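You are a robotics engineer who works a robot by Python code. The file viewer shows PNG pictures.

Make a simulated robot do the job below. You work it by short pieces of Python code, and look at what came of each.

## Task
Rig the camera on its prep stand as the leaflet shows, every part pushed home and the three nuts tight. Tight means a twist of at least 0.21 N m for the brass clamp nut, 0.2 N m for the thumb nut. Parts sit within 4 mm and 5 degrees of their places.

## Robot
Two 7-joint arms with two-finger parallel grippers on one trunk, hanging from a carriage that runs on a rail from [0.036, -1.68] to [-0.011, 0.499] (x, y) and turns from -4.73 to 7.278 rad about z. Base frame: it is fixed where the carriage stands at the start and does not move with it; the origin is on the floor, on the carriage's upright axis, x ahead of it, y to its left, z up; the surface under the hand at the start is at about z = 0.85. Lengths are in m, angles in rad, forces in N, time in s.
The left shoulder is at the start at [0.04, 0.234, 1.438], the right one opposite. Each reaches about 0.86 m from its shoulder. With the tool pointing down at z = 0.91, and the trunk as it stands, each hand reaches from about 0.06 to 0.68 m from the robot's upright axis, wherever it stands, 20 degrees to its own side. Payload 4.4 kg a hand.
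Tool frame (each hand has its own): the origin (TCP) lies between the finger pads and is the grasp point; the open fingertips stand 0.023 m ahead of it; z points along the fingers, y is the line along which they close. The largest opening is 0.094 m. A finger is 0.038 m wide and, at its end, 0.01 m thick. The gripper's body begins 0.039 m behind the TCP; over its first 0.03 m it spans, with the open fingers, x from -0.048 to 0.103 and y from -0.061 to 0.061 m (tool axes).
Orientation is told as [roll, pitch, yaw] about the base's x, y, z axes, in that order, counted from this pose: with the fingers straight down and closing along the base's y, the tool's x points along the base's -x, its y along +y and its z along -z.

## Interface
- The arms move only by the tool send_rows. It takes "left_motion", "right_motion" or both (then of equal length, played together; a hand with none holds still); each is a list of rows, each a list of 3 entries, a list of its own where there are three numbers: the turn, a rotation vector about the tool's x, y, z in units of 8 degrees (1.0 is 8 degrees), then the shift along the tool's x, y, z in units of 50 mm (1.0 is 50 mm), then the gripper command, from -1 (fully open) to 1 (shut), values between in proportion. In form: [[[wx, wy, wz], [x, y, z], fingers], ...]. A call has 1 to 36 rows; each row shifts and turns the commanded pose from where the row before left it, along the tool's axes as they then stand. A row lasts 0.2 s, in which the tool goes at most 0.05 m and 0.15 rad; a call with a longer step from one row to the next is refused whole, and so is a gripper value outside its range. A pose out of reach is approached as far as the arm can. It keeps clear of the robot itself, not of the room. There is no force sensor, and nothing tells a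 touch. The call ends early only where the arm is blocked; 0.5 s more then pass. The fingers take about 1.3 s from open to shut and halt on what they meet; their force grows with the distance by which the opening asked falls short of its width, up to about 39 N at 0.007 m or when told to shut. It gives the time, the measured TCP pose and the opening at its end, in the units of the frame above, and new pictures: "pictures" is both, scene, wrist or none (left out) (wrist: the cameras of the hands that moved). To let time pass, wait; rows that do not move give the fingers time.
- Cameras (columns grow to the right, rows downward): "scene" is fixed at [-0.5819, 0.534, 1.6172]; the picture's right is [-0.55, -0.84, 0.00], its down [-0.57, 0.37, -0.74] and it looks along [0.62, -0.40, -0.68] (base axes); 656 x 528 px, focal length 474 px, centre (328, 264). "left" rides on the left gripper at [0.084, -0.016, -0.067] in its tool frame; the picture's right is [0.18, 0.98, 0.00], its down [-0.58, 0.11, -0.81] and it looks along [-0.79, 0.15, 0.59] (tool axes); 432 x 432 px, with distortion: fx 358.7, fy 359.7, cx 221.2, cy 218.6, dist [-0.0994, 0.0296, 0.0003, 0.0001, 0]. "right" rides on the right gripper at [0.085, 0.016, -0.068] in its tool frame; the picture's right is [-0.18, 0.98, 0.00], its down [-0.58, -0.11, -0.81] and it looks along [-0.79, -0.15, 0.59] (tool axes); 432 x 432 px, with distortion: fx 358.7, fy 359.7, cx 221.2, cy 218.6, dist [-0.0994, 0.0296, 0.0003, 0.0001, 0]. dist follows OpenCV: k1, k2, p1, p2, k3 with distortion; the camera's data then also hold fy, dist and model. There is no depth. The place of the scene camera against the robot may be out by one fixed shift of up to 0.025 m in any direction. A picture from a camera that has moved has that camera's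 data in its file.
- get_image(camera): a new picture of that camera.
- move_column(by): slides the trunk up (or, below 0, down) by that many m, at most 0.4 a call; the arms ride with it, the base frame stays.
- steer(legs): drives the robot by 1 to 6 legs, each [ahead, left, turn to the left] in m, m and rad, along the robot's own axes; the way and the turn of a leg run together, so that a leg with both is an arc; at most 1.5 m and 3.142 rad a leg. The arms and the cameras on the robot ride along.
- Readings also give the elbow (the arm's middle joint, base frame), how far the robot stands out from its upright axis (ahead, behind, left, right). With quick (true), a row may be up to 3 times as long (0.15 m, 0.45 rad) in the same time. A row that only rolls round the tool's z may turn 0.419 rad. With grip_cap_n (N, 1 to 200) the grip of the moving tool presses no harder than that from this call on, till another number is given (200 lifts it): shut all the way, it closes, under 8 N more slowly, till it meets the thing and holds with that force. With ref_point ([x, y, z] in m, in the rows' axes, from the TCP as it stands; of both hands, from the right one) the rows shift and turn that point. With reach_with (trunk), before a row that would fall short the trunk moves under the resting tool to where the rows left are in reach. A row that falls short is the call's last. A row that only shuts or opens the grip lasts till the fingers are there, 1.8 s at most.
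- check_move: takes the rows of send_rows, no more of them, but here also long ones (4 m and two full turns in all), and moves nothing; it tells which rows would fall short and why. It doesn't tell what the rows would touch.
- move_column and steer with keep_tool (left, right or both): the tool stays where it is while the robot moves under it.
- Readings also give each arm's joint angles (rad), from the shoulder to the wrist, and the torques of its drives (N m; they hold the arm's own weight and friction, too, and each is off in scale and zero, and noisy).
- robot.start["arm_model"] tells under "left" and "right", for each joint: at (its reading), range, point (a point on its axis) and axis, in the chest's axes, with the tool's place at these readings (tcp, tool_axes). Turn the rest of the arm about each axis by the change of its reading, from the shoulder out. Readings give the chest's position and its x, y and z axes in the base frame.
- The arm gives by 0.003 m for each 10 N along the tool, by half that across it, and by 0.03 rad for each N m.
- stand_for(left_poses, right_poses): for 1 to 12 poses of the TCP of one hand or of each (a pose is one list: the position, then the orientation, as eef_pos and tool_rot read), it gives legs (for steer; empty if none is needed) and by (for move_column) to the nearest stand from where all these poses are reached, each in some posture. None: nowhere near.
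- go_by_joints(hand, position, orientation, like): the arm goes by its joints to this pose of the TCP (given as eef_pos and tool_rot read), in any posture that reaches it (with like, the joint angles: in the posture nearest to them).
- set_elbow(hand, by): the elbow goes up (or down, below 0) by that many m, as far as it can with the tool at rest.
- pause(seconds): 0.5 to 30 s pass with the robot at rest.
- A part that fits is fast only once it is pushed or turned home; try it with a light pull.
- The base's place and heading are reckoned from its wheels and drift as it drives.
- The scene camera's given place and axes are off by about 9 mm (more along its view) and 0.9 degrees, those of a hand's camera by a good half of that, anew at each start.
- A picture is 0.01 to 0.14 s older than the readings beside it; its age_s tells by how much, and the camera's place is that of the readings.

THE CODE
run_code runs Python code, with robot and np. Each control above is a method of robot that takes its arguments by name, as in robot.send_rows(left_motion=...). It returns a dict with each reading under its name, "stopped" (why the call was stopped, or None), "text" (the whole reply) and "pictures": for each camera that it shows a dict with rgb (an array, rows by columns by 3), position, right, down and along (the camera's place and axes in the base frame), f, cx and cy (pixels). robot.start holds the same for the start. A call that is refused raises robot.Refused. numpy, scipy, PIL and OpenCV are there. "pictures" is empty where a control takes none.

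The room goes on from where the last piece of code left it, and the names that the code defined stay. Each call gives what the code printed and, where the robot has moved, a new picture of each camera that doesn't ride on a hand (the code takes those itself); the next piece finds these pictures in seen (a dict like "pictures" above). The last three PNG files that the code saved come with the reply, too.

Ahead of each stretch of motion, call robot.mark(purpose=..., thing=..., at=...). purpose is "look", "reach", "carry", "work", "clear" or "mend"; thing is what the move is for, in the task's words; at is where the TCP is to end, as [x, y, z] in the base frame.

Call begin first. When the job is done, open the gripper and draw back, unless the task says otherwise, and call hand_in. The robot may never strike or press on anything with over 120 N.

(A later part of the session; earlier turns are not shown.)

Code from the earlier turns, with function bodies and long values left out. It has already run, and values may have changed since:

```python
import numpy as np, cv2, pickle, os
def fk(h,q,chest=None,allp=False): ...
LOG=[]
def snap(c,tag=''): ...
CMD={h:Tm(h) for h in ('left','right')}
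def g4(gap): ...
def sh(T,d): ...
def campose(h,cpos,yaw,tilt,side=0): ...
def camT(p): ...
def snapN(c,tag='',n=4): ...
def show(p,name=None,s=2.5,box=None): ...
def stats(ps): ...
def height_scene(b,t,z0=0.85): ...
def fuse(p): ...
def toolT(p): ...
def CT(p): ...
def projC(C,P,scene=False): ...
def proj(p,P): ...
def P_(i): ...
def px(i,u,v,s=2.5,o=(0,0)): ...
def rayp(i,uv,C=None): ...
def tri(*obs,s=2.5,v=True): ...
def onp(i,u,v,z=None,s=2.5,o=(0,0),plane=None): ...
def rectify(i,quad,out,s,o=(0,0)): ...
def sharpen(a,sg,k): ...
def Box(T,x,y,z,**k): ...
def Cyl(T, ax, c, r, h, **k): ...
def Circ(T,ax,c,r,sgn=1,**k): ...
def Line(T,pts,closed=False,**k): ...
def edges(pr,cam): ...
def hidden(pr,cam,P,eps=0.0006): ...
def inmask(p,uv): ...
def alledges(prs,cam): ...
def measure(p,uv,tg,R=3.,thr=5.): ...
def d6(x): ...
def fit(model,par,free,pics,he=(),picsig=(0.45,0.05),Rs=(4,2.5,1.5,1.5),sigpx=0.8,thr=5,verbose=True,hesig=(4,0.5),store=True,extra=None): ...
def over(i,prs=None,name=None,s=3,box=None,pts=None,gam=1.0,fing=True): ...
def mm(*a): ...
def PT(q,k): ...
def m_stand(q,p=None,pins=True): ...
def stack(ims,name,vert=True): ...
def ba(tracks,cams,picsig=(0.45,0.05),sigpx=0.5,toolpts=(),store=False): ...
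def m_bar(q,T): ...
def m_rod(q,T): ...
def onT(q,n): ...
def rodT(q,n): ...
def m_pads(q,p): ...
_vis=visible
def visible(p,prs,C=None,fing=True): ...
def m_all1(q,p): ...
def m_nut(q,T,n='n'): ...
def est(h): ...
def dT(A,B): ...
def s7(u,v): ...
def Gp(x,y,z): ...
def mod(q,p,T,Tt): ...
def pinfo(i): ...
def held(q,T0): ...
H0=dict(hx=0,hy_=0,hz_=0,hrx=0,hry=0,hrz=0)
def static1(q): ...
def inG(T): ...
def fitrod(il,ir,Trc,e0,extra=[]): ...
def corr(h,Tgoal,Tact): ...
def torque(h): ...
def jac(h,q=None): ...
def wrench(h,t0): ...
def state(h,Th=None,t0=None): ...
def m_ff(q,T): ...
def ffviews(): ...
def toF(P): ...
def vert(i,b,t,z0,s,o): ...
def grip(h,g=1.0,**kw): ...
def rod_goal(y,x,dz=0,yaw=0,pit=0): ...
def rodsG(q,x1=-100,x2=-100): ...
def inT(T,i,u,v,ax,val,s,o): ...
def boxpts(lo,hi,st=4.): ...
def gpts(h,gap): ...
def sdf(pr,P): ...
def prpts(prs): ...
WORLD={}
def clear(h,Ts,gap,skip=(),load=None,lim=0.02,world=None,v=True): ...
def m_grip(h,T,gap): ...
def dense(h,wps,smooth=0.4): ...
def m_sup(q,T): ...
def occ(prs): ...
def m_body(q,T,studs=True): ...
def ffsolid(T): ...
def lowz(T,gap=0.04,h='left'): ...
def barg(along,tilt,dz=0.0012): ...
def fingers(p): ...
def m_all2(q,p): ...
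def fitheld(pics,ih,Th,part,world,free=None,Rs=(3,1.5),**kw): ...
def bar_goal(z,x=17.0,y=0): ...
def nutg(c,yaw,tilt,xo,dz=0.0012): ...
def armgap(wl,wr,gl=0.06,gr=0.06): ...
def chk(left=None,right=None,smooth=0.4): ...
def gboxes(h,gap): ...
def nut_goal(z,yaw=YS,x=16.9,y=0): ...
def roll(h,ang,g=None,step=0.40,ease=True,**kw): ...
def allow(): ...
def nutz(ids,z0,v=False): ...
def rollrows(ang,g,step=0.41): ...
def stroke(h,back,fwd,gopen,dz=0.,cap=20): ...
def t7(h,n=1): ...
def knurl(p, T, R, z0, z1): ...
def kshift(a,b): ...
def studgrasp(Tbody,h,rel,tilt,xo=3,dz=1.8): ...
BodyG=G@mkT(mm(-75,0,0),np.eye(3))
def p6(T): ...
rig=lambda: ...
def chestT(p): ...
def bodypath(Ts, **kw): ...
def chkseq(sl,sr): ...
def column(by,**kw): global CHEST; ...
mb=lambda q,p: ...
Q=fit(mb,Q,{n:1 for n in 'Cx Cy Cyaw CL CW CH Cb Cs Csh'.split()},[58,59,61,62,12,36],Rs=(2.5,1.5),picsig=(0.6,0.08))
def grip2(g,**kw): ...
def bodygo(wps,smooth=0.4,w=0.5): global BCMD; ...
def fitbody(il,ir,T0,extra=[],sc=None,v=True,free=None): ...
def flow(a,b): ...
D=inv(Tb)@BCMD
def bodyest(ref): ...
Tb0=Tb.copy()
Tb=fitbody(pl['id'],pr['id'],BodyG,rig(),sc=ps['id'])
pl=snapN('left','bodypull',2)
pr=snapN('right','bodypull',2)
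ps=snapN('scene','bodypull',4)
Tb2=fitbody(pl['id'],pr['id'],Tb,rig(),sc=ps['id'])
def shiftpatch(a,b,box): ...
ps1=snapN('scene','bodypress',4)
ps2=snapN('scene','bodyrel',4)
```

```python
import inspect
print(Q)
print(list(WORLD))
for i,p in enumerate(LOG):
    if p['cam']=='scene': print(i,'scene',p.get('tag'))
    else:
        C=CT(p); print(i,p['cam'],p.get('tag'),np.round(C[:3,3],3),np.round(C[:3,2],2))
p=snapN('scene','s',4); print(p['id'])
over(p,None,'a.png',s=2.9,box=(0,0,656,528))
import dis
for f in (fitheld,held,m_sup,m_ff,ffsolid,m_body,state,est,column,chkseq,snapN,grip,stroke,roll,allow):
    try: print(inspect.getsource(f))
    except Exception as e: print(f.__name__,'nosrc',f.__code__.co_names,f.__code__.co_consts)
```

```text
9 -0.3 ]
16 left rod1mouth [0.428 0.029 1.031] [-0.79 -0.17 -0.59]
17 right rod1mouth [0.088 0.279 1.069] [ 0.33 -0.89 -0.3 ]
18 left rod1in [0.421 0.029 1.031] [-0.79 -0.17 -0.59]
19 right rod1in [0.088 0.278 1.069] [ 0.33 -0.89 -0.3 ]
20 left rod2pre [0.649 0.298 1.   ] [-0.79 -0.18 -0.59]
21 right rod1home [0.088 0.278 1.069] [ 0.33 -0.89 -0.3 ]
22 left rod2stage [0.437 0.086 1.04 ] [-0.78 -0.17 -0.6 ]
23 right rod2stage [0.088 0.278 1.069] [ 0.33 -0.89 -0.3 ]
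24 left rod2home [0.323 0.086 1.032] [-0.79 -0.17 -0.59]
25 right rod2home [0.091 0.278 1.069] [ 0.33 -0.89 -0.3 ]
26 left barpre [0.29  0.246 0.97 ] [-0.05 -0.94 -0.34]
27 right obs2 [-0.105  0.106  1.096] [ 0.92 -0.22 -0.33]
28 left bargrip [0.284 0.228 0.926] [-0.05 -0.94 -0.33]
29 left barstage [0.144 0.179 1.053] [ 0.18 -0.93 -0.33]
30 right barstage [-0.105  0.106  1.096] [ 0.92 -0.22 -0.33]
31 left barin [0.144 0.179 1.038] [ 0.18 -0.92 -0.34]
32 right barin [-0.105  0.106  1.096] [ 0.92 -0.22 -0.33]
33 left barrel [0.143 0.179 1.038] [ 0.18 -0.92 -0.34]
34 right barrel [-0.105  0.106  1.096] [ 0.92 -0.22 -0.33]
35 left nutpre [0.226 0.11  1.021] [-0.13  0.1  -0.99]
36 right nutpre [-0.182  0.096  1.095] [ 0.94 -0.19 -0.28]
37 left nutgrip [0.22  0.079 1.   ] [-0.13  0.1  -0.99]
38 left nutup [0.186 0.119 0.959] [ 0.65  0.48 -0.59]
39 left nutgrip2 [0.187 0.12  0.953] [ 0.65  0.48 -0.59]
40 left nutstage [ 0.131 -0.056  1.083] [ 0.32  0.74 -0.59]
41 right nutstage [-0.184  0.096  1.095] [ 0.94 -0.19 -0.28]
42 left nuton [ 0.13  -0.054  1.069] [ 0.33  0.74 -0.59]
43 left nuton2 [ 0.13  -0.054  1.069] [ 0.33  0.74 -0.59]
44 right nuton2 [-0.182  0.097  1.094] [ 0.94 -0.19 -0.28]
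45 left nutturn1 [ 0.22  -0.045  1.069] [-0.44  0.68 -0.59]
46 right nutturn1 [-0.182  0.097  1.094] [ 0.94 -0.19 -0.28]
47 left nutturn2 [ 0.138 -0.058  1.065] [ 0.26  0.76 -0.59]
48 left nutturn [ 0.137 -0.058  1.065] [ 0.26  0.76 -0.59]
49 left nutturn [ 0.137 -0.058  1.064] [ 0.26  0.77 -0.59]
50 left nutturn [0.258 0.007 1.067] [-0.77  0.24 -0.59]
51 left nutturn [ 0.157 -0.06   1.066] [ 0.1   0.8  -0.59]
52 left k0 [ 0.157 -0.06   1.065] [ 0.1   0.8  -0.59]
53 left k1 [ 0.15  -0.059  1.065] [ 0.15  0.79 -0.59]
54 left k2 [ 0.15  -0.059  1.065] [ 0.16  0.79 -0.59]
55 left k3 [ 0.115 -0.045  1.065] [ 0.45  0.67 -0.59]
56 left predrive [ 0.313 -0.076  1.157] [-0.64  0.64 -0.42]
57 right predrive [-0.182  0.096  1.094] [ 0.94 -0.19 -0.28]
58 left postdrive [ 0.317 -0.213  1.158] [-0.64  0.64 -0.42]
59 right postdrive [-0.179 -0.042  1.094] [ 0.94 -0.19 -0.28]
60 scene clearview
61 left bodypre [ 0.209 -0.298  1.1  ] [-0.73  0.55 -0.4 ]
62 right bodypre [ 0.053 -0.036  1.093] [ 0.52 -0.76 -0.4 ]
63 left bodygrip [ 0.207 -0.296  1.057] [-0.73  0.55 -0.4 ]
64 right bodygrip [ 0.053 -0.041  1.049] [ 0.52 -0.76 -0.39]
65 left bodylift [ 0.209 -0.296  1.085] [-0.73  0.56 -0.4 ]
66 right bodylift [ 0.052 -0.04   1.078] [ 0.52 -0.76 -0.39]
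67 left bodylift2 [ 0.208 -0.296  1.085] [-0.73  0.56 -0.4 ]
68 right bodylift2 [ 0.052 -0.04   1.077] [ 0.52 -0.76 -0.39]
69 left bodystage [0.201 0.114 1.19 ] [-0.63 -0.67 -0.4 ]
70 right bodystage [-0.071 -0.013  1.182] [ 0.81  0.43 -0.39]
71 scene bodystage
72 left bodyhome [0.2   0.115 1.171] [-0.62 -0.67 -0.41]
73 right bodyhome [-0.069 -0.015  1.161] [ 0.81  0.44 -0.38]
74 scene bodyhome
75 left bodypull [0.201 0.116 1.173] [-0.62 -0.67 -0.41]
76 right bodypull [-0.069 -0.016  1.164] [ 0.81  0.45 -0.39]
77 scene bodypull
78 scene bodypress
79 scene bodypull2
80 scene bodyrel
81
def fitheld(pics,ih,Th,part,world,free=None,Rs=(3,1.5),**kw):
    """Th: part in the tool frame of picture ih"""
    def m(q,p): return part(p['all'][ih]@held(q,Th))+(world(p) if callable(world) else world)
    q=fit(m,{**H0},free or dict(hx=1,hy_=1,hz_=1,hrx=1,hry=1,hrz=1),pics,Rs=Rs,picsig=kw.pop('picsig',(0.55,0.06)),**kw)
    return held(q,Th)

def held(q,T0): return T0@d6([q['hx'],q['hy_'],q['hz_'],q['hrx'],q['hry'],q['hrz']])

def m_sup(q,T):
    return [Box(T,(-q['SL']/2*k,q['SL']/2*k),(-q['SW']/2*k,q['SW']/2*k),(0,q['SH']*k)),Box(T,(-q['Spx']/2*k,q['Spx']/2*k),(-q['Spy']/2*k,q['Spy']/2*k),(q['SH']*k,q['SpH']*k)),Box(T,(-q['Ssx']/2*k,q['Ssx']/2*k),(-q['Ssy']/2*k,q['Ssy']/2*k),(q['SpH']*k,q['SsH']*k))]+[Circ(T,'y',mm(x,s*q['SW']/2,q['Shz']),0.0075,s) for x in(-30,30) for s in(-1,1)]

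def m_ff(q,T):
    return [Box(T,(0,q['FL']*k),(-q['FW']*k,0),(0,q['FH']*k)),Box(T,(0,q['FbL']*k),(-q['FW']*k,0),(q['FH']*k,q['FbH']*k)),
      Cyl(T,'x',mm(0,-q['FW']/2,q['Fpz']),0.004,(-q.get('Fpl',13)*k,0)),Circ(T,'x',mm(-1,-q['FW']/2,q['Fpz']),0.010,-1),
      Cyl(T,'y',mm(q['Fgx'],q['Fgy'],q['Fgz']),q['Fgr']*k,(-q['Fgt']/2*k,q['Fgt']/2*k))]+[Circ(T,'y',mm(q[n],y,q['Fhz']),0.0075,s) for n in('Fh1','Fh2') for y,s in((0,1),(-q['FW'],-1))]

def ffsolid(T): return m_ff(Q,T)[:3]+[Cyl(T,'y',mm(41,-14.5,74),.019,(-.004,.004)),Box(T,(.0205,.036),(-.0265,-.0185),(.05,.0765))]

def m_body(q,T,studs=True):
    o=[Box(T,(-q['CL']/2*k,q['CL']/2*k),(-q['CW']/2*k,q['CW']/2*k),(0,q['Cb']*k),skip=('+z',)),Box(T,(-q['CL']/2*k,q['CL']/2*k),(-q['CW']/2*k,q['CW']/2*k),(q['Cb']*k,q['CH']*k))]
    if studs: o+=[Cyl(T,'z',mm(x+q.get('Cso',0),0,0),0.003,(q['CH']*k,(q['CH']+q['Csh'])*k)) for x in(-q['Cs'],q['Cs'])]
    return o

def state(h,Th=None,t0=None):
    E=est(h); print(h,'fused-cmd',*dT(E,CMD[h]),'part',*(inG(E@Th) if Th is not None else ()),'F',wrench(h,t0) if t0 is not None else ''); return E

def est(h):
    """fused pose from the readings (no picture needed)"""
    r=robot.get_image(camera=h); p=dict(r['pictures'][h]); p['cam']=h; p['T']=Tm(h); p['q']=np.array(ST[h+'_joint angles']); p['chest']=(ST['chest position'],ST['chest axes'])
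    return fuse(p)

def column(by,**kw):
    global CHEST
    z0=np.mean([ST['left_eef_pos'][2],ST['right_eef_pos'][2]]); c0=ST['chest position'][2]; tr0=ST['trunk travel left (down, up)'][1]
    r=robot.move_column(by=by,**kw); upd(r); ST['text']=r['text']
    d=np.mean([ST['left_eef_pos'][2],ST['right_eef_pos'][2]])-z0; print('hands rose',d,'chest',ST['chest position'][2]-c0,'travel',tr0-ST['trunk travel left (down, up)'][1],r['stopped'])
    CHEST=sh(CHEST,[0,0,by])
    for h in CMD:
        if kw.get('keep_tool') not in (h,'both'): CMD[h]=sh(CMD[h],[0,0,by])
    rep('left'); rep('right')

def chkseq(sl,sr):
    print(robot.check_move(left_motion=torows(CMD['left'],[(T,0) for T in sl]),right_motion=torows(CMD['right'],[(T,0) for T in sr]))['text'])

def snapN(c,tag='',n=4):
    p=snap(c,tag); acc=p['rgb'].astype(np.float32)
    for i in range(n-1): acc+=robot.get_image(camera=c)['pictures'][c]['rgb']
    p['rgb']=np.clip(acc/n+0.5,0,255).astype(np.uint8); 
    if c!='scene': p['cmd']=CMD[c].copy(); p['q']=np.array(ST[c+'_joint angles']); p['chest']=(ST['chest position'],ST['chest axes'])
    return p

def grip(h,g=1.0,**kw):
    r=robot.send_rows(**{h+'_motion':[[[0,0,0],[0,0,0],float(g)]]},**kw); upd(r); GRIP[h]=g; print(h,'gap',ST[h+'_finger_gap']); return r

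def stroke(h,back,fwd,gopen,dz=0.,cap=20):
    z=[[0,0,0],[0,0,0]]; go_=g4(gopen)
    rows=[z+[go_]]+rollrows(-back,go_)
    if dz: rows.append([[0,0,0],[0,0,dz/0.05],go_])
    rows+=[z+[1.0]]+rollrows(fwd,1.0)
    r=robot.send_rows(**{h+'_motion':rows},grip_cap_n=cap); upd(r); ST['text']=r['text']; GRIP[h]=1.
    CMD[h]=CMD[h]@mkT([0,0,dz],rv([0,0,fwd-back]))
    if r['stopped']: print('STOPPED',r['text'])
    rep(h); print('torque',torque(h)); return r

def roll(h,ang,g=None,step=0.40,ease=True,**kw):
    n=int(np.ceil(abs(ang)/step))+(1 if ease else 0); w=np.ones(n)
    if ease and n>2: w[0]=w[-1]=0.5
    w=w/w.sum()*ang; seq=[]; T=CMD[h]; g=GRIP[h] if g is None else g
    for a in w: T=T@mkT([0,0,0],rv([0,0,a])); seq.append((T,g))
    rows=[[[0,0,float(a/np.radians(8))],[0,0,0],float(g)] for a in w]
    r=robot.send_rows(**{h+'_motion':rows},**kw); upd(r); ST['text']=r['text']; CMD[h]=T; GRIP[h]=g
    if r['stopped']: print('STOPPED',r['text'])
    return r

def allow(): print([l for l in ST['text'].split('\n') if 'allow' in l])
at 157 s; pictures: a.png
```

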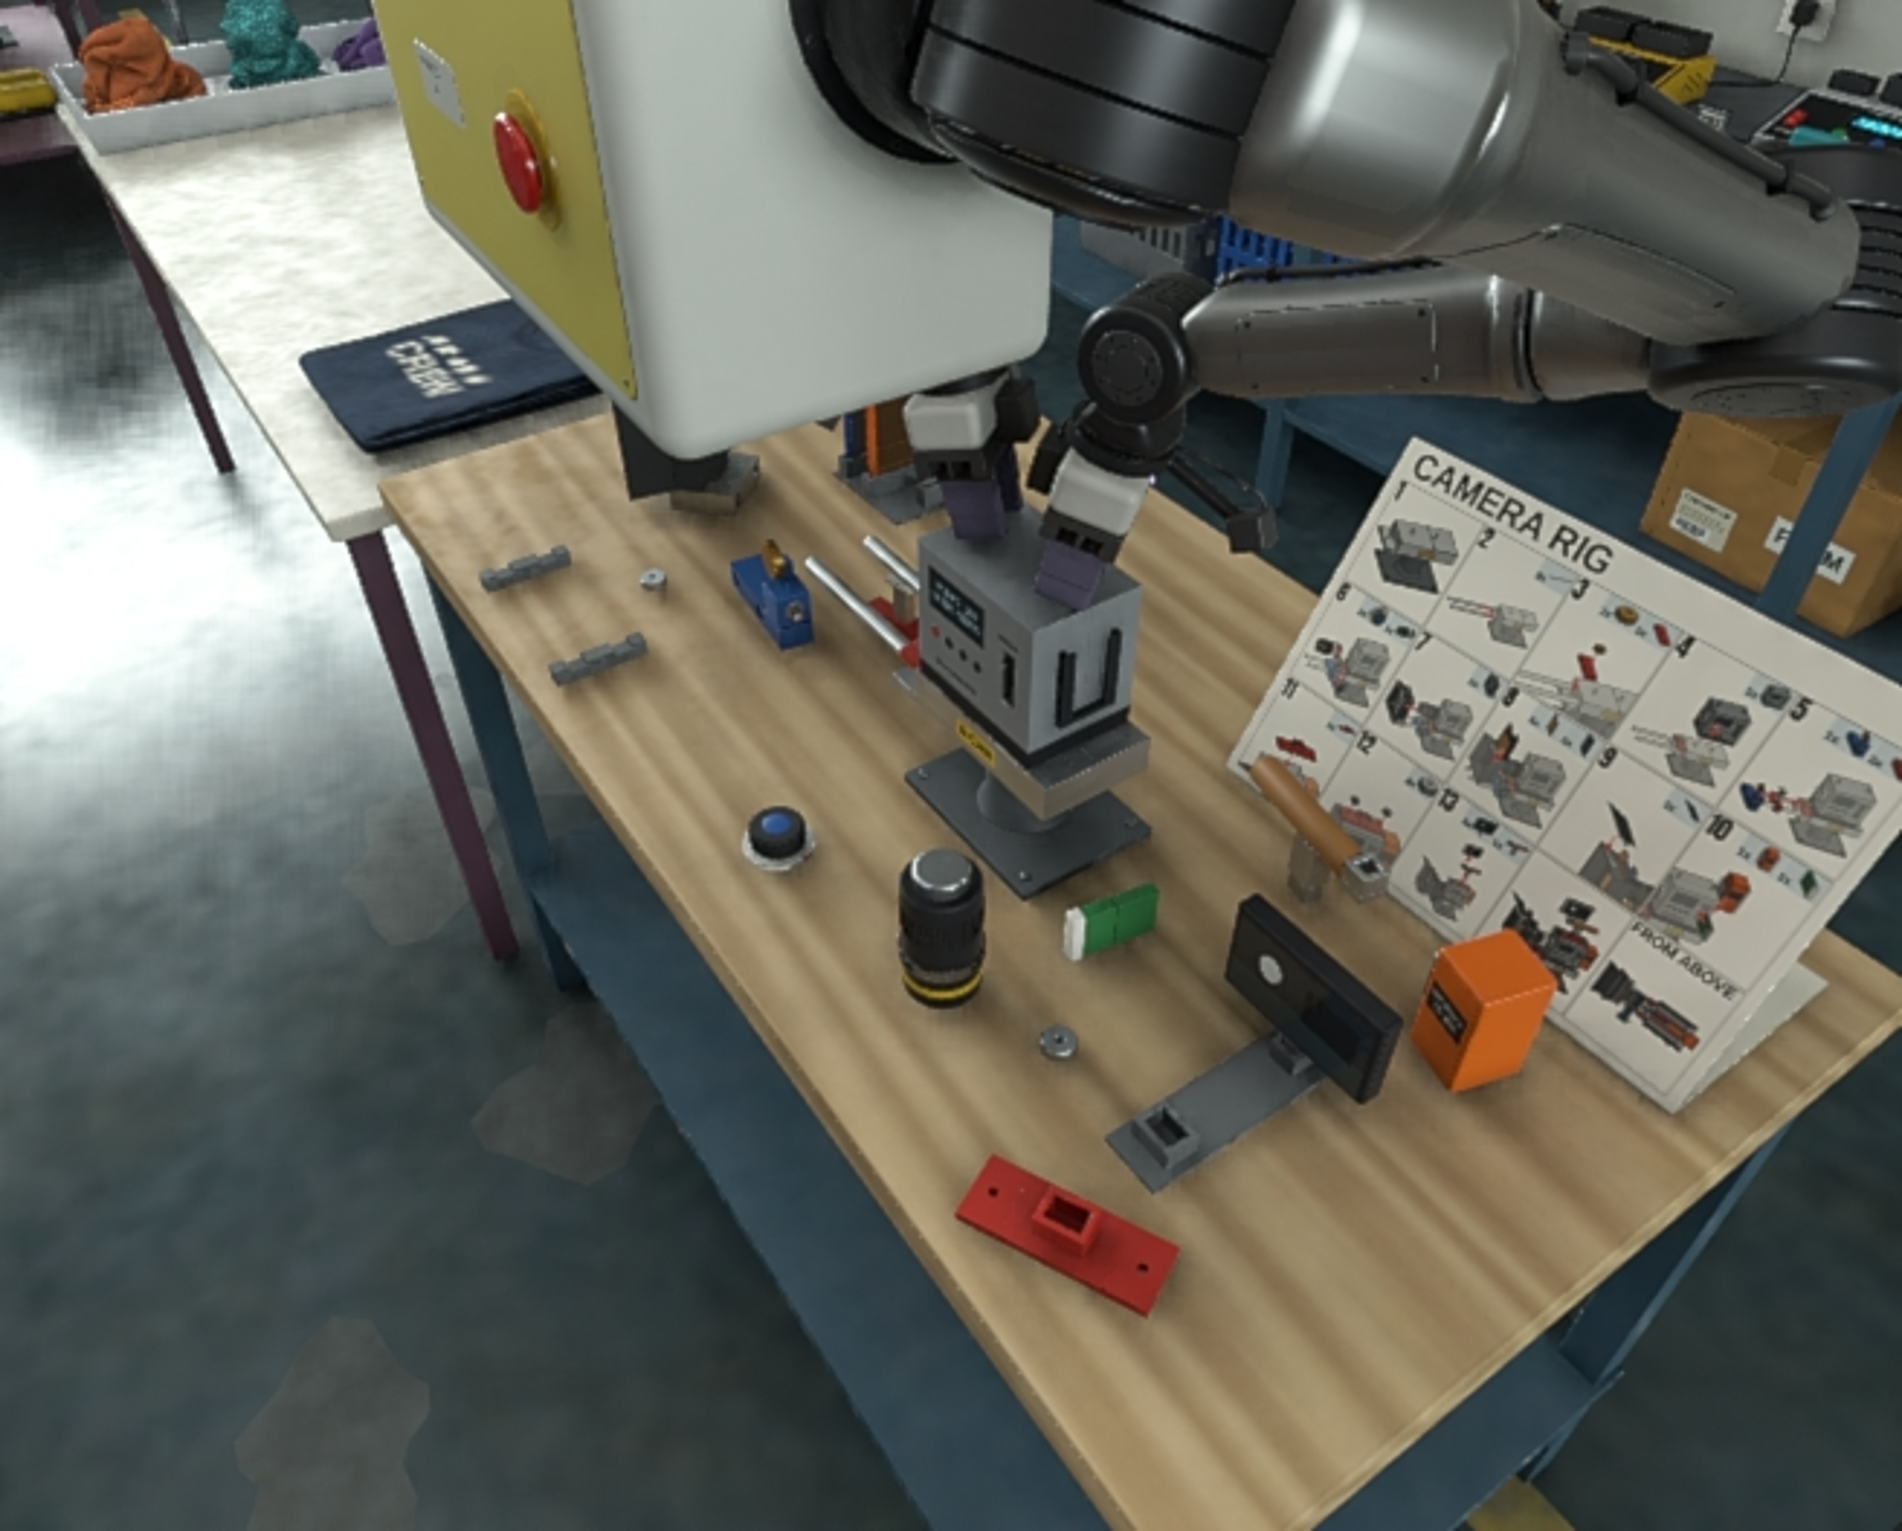

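```python
print({a:round(b,2) for a,b in Q.items()})
print({n:len(v) for n,v in WORLD.items()})
for i,p in enumerate(LOG[:16]):
    if p['cam']=='scene': print(i,'scene',p.get('tag'))
    else:
        C=CT(p); print(i,p['cam'],p.get('tag'),np.round(C[:3,3],3),np.round(C[:3,2],2))
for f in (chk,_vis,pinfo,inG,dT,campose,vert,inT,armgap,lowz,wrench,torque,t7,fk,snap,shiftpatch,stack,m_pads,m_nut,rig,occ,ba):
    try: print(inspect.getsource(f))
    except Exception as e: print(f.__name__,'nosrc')
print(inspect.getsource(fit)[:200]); print(H0)
```

```text
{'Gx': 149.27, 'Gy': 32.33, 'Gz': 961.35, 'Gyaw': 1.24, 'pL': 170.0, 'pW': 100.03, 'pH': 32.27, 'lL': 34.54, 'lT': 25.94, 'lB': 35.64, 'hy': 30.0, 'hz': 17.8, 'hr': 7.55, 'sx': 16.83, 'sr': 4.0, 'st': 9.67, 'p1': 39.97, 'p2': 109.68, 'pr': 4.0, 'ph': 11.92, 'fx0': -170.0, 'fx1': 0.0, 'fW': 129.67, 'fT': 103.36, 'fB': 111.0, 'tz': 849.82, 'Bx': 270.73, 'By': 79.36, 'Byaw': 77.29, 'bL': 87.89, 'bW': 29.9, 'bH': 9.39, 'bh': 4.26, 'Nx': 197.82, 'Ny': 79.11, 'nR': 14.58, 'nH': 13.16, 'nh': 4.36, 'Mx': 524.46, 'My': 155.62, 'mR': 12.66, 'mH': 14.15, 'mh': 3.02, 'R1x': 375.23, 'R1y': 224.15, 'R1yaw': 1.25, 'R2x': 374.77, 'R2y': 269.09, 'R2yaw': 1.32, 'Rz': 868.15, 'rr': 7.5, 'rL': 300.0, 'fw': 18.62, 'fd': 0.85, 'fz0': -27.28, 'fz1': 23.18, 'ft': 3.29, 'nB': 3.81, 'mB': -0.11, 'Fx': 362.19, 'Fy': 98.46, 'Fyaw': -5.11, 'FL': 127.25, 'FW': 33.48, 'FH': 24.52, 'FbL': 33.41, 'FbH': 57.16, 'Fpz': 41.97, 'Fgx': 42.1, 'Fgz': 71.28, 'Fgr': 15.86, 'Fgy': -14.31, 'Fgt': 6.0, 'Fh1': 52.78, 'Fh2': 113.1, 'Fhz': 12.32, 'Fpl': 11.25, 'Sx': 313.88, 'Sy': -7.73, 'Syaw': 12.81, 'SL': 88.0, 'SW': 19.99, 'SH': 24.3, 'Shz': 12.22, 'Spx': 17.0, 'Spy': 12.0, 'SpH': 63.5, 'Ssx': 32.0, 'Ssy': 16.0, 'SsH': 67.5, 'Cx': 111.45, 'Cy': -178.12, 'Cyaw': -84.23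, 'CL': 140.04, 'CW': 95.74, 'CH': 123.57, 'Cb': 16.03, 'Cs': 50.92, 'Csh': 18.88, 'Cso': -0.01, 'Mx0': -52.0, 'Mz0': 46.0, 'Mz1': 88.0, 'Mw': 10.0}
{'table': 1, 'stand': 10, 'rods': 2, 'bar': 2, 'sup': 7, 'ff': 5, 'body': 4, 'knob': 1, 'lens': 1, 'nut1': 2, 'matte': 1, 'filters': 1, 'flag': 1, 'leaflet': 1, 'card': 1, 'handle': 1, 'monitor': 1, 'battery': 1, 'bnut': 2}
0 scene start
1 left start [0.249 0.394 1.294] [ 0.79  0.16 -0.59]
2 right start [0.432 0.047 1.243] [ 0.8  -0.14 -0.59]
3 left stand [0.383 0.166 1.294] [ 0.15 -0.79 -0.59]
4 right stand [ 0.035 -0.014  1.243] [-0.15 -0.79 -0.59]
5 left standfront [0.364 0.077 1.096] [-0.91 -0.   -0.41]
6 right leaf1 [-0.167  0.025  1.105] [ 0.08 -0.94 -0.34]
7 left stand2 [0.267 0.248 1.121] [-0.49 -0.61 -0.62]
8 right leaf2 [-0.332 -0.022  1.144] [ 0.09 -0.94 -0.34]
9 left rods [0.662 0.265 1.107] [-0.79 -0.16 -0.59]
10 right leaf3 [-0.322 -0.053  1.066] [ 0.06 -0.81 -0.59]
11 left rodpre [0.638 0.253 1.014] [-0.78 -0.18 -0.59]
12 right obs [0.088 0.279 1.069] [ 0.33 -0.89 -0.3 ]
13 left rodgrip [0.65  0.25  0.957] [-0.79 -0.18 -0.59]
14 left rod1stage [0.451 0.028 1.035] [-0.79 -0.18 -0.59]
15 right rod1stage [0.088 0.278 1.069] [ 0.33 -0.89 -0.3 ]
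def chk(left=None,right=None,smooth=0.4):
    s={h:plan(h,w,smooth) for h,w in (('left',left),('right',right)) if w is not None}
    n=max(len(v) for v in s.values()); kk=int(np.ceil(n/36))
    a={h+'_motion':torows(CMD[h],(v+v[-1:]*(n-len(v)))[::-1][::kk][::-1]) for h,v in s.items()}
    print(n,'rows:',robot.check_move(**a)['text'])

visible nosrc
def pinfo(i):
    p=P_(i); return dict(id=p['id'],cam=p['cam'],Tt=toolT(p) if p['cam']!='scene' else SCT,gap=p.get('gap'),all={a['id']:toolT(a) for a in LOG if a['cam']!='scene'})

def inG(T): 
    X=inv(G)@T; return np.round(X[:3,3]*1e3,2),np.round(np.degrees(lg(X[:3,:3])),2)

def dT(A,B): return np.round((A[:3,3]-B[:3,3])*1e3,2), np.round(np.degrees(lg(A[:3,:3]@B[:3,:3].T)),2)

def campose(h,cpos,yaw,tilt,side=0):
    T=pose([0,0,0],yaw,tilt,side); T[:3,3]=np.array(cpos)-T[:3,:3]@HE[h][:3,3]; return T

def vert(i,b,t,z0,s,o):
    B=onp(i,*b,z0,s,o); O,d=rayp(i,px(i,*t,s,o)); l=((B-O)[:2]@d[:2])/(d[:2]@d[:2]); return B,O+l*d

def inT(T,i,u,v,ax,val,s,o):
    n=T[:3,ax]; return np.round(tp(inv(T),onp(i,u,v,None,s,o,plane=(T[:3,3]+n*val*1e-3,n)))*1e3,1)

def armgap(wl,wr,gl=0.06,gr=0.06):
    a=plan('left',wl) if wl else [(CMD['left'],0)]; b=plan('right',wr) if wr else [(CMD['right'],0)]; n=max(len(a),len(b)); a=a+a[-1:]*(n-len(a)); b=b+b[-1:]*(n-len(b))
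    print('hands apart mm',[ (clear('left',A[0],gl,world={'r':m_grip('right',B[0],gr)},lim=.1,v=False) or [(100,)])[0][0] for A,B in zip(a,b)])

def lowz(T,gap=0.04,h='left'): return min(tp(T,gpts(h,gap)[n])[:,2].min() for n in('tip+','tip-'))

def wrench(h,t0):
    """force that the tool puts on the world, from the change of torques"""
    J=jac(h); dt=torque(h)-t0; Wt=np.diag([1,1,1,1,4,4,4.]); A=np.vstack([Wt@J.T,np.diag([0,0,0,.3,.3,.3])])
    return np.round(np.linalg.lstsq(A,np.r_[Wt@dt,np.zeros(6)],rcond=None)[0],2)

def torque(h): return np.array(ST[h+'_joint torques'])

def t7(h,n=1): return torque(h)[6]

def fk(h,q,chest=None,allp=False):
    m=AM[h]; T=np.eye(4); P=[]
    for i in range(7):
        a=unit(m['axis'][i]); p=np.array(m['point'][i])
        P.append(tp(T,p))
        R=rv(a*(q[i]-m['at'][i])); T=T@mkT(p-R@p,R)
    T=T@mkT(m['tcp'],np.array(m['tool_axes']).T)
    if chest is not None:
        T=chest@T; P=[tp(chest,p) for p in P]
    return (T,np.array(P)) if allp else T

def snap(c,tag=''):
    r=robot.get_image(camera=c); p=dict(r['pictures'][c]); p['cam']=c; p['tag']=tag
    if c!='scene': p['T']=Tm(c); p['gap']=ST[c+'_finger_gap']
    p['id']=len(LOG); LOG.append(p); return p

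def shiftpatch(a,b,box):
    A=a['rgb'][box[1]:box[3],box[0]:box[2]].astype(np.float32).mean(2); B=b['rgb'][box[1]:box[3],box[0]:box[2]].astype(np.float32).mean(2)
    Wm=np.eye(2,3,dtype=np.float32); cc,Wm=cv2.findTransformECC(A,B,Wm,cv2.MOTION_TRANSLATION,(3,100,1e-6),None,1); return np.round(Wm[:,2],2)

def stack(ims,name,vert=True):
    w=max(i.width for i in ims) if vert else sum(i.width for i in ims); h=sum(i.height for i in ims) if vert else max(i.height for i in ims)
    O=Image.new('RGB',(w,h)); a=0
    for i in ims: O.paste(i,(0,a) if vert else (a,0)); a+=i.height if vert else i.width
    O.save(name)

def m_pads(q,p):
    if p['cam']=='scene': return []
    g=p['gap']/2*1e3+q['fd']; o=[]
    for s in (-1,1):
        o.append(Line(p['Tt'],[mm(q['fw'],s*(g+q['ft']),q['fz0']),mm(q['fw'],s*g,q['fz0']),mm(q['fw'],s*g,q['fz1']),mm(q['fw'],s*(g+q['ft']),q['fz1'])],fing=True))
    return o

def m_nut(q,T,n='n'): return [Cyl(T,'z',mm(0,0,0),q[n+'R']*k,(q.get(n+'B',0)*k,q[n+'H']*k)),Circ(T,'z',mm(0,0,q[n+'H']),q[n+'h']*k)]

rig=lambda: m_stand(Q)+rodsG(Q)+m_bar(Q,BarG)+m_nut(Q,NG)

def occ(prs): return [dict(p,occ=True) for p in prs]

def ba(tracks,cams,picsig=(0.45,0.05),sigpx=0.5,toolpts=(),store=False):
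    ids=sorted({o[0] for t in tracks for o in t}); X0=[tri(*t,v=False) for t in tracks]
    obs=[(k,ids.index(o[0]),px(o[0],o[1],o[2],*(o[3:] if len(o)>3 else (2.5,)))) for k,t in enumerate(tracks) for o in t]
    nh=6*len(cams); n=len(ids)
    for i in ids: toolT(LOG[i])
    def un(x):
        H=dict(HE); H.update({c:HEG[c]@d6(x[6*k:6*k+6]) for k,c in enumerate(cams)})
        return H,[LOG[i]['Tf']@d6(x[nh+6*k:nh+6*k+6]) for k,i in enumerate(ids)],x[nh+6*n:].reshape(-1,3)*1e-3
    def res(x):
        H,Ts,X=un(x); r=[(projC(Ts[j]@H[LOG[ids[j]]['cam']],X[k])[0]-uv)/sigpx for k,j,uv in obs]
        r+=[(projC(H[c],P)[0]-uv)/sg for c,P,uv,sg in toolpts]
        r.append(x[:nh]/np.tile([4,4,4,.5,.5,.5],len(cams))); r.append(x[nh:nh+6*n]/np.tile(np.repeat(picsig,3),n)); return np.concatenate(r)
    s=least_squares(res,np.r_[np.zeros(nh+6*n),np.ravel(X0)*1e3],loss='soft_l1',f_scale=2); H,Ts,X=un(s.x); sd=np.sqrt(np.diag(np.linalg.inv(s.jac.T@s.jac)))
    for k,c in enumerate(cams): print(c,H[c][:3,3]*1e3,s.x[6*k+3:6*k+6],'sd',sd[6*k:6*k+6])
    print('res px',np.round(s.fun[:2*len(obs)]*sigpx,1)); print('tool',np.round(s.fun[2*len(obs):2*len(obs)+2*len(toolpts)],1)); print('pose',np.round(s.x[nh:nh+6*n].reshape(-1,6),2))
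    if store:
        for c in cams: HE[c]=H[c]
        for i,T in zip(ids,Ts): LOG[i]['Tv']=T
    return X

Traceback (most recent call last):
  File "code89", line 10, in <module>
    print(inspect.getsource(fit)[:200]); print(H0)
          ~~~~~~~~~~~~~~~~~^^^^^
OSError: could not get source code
at 157 s; pictures: none, as the robot has not moved
```

```python
over(8,None,'a.png',s=4.5)
over(10,None,'b.png',s=4.5)
over(6,None,'c.png',s=4.5)
```

```text
at 157 s; pictures: a.png, b.png, c.png
```

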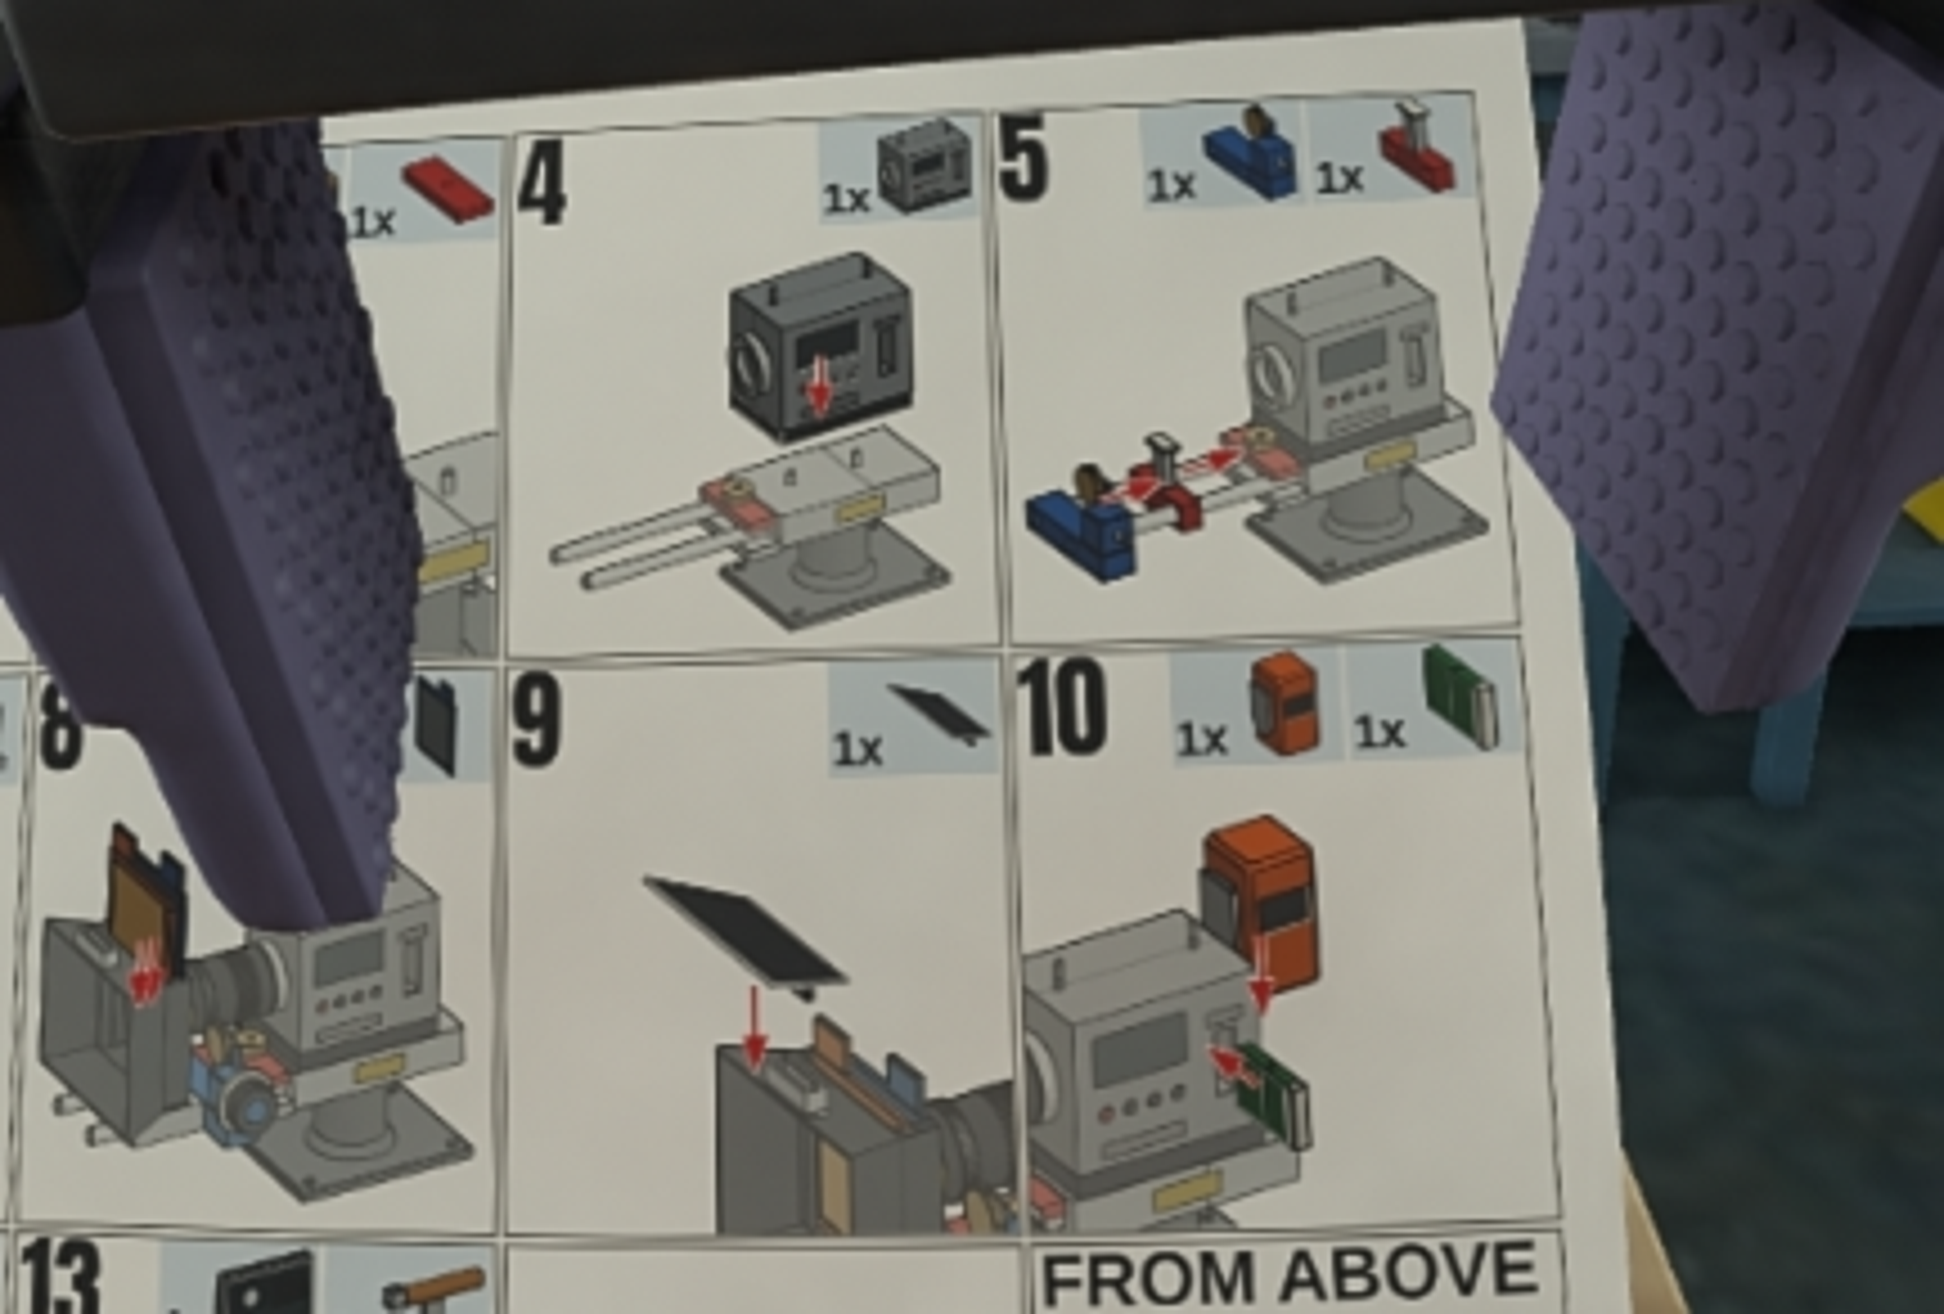

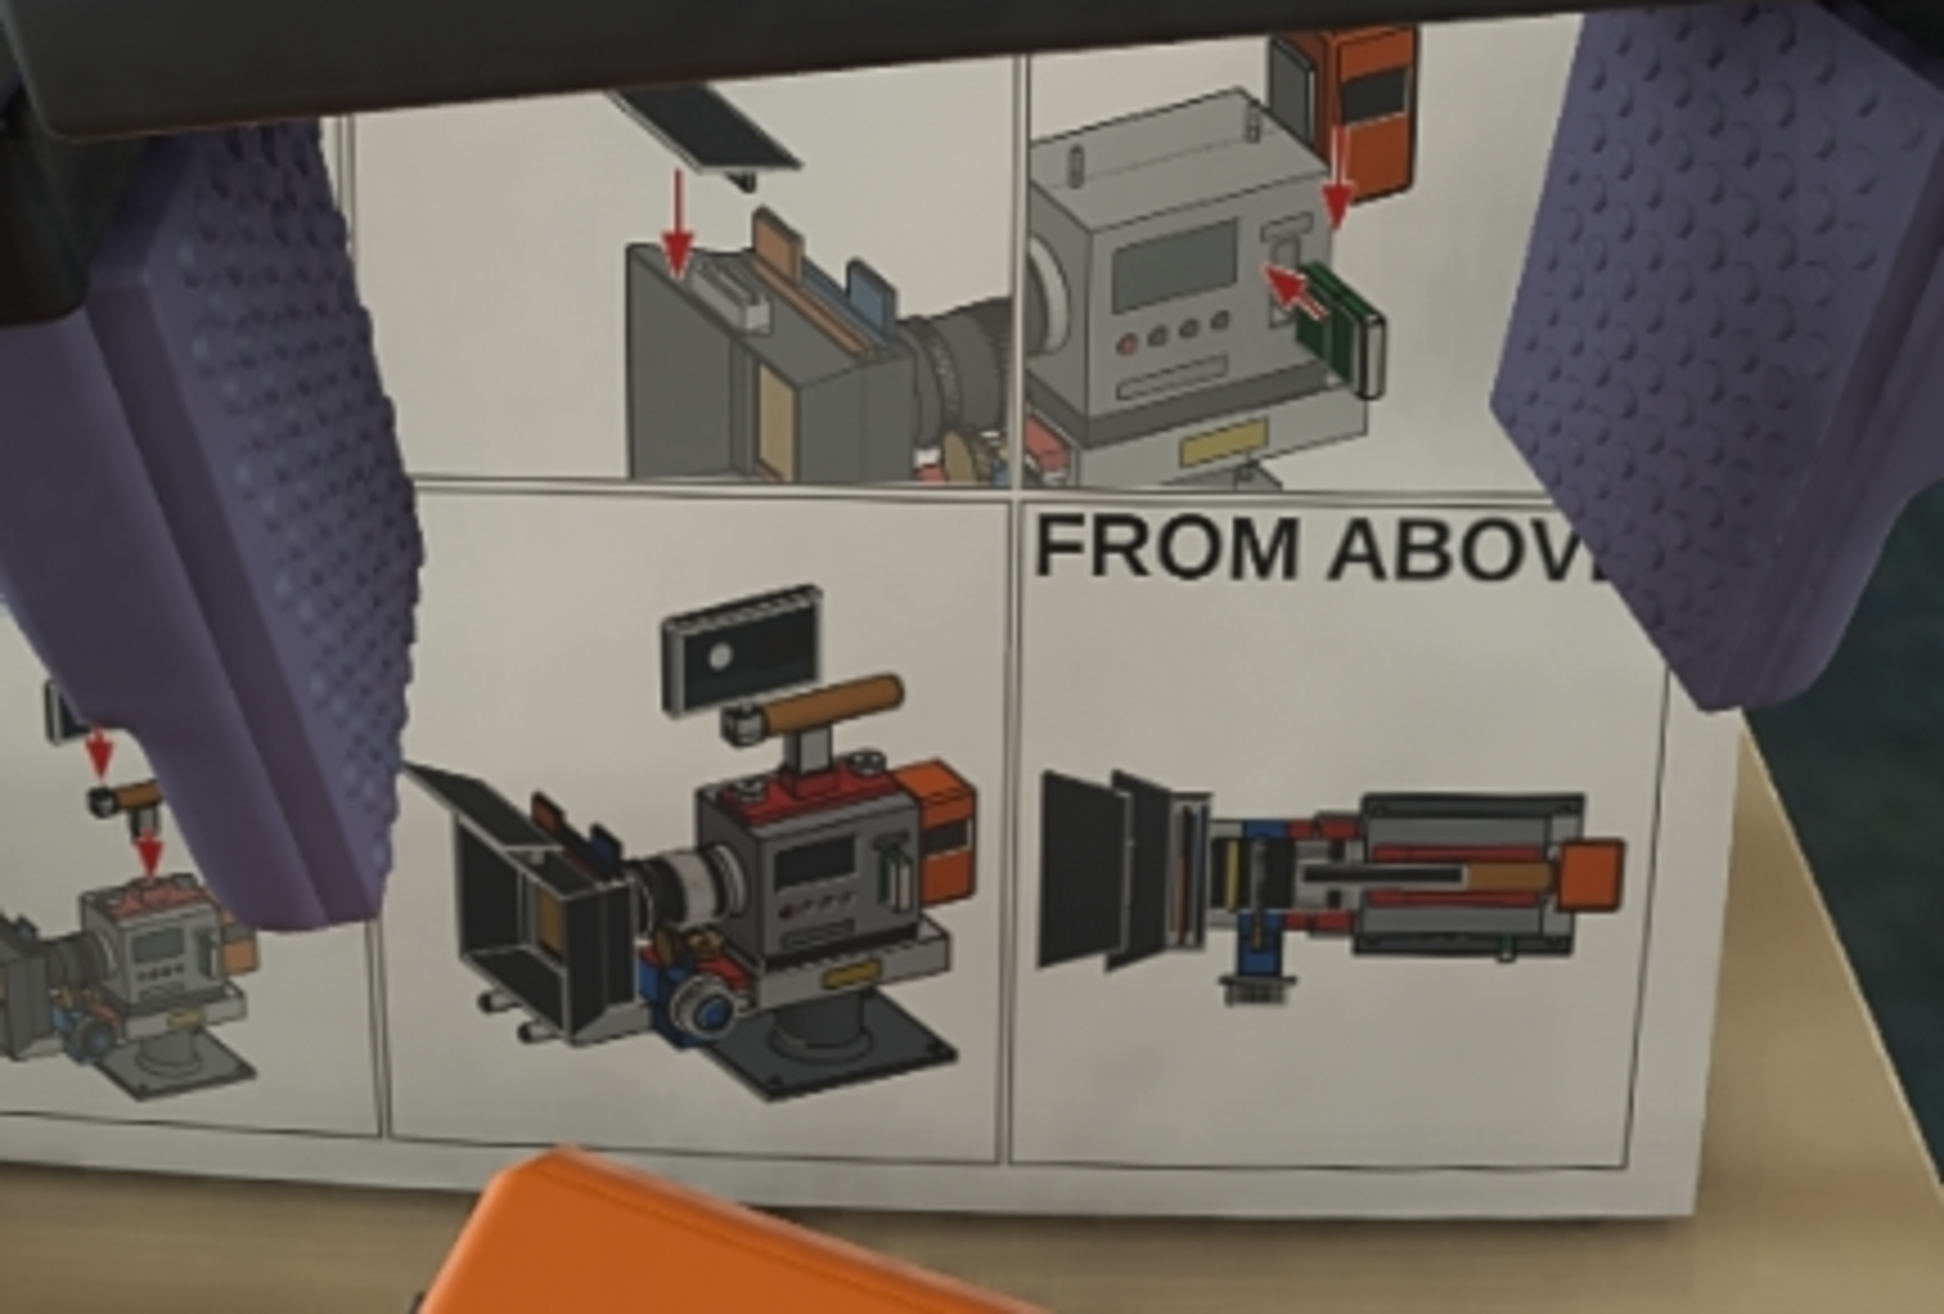

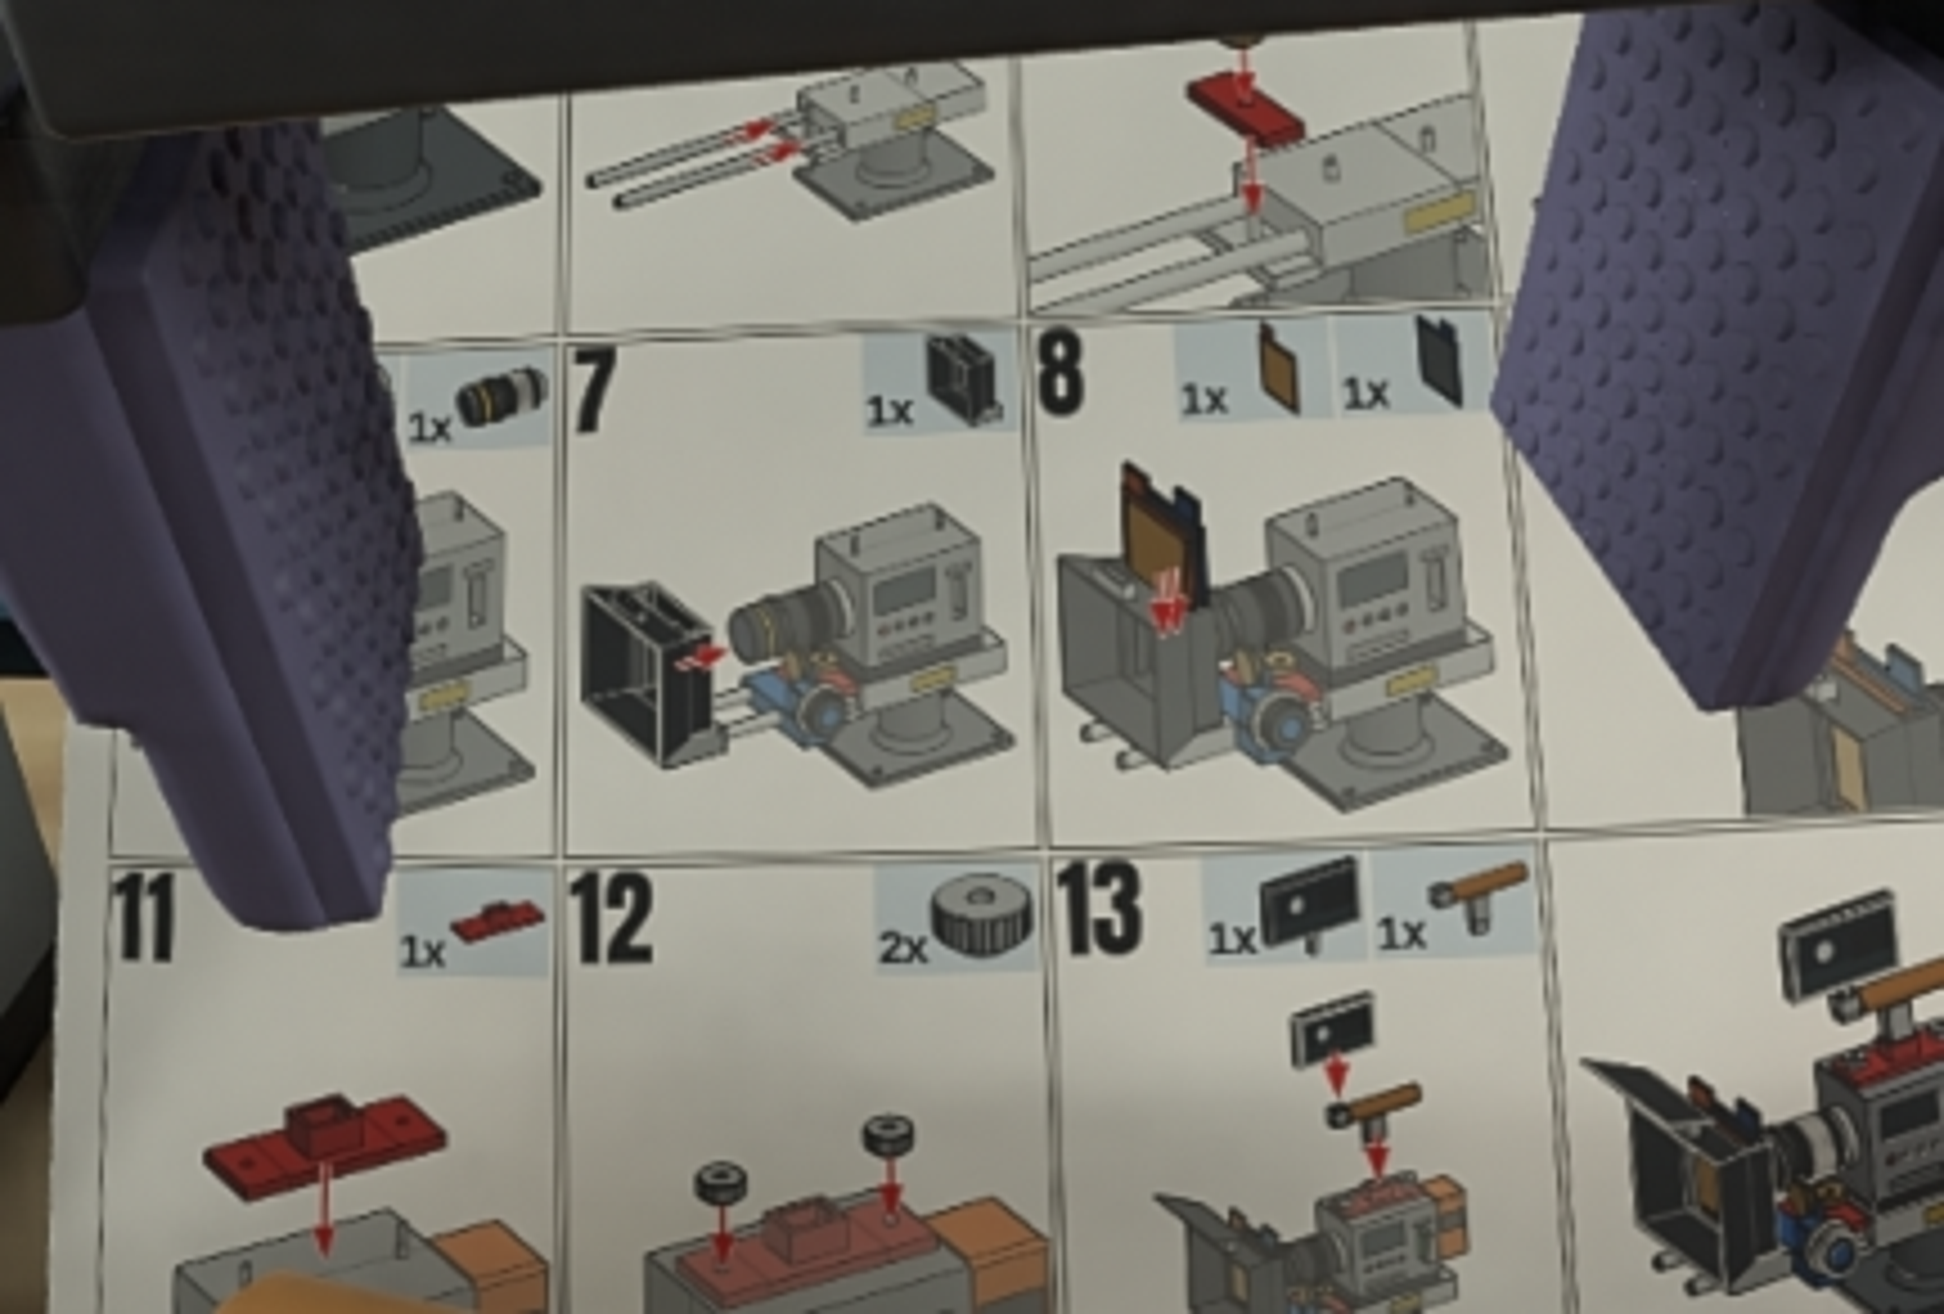

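```python
A=over(3,None,False,s=8,box=(220,265,340,365),gam=0.6)
B=over(62,None,False,s=6,box=(0,270,160,403),gam=0.6)
C_=over(27,None,False,s=9,box=(265,225,372,285),gam=0.6)
stack([A,B],'a.png',vert=False); C_.save('b.png')
for uv in [(500,95),(776,197),(500,675),(102,655),(768,475),(690,622)]:
    print(uv,[np.round(onp(3,*uv,z,8,(220,265)),4) for z in (0.85,0.87)])
c=np.array([0.31,-0.16,0.86])
for i,p in enumerate(LOG):
    uv=proj(p,c); C=CT(p)
    if inmask(p,uv)[0] and (c-C[:3,3])@C[:3,2]>0: print(i,p['tag'],np.round(uv[0]),round(np.linalg.norm(c-C[:3,3]),2))
```

```text
(500, 95) [array([ 0.3452, -0.2683,  0.85  ]), array([ 0.347 , -0.2487,  0.87  ])]
(776, 197) [array([ 0.2887, -0.2486,  0.85  ]), array([ 0.2929, -0.2299,  0.87  ])]
(500, 675) [array([ 0.3412, -0.1289,  0.85  ]), array([ 0.3431, -0.1156,  0.87  ])]
(102, 655) [array([ 0.4101, -0.1215,  0.85  ]), array([ 0.4089, -0.1085,  0.87  ])]
(768, 475) [array([ 0.2932, -0.179 ,  0.85  ]), array([ 0.2973, -0.1634,  0.87  ])]
(690, 622) [array([ 0.3082, -0.1448,  0.85  ]), array([ 0.3116, -0.1308,  0.87  ])]
0 start [358. 201.] 1.37
3 stand [126. 102.] 0.55
12 obs [255. 180.] 0.53
15 rod1stage [255. 180.] 0.53
17 rod1mouth [256. 180.] 0.53
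19 rod1in [256. 180.] 0.53
21 rod1home [255. 180.] 0.53
23 rod2stage [255. 180.] 0.53
25 rod2home [253. 179.] 0.53
26 barpre [255. 249.] 0.42
27 obs2 [108. 177.] 0.55
29 barstage [310. 170.] 0.42
30 barstage [108. 177.] 0.55
31 barin [310. 184.] 0.42
32 barin [108. 177.] 0.55
33 barrel [310. 183.] 0.42
34 barrel [108. 176.] 0.55
36 nutpre [125. 178.] 0.6
41 nutstage [125. 178.] 0.6
44 nuton2 [124. 178.] 0.6
46 nutturn1 [124. 178.] 0.6
57 predrive [125. 179.] 0.6
59 postdrive [205. 164.] 0.55
60 clearview [358. 201.] 1.37
62 bodypre [370.  84.] 0.37
64 bodygrip [386. 117.] 0.34
66 bodylift [379.  94.] 0.36
68 bodylift2 [379.  94.] 0.36
71 bodystage [358. 201.] 1.37
74 bodyhome [358. 201.] 1.37
77 bodypull [358. 201.] 1.37
78 bodypress [358. 201.] 1.37
79 bodypull2 [358. 201.] 1.37
80 bodyrel [358. 201.] 1.37
81 s [358. 201.] 1.37
at 157 s; pictures: a.png, b.png
```

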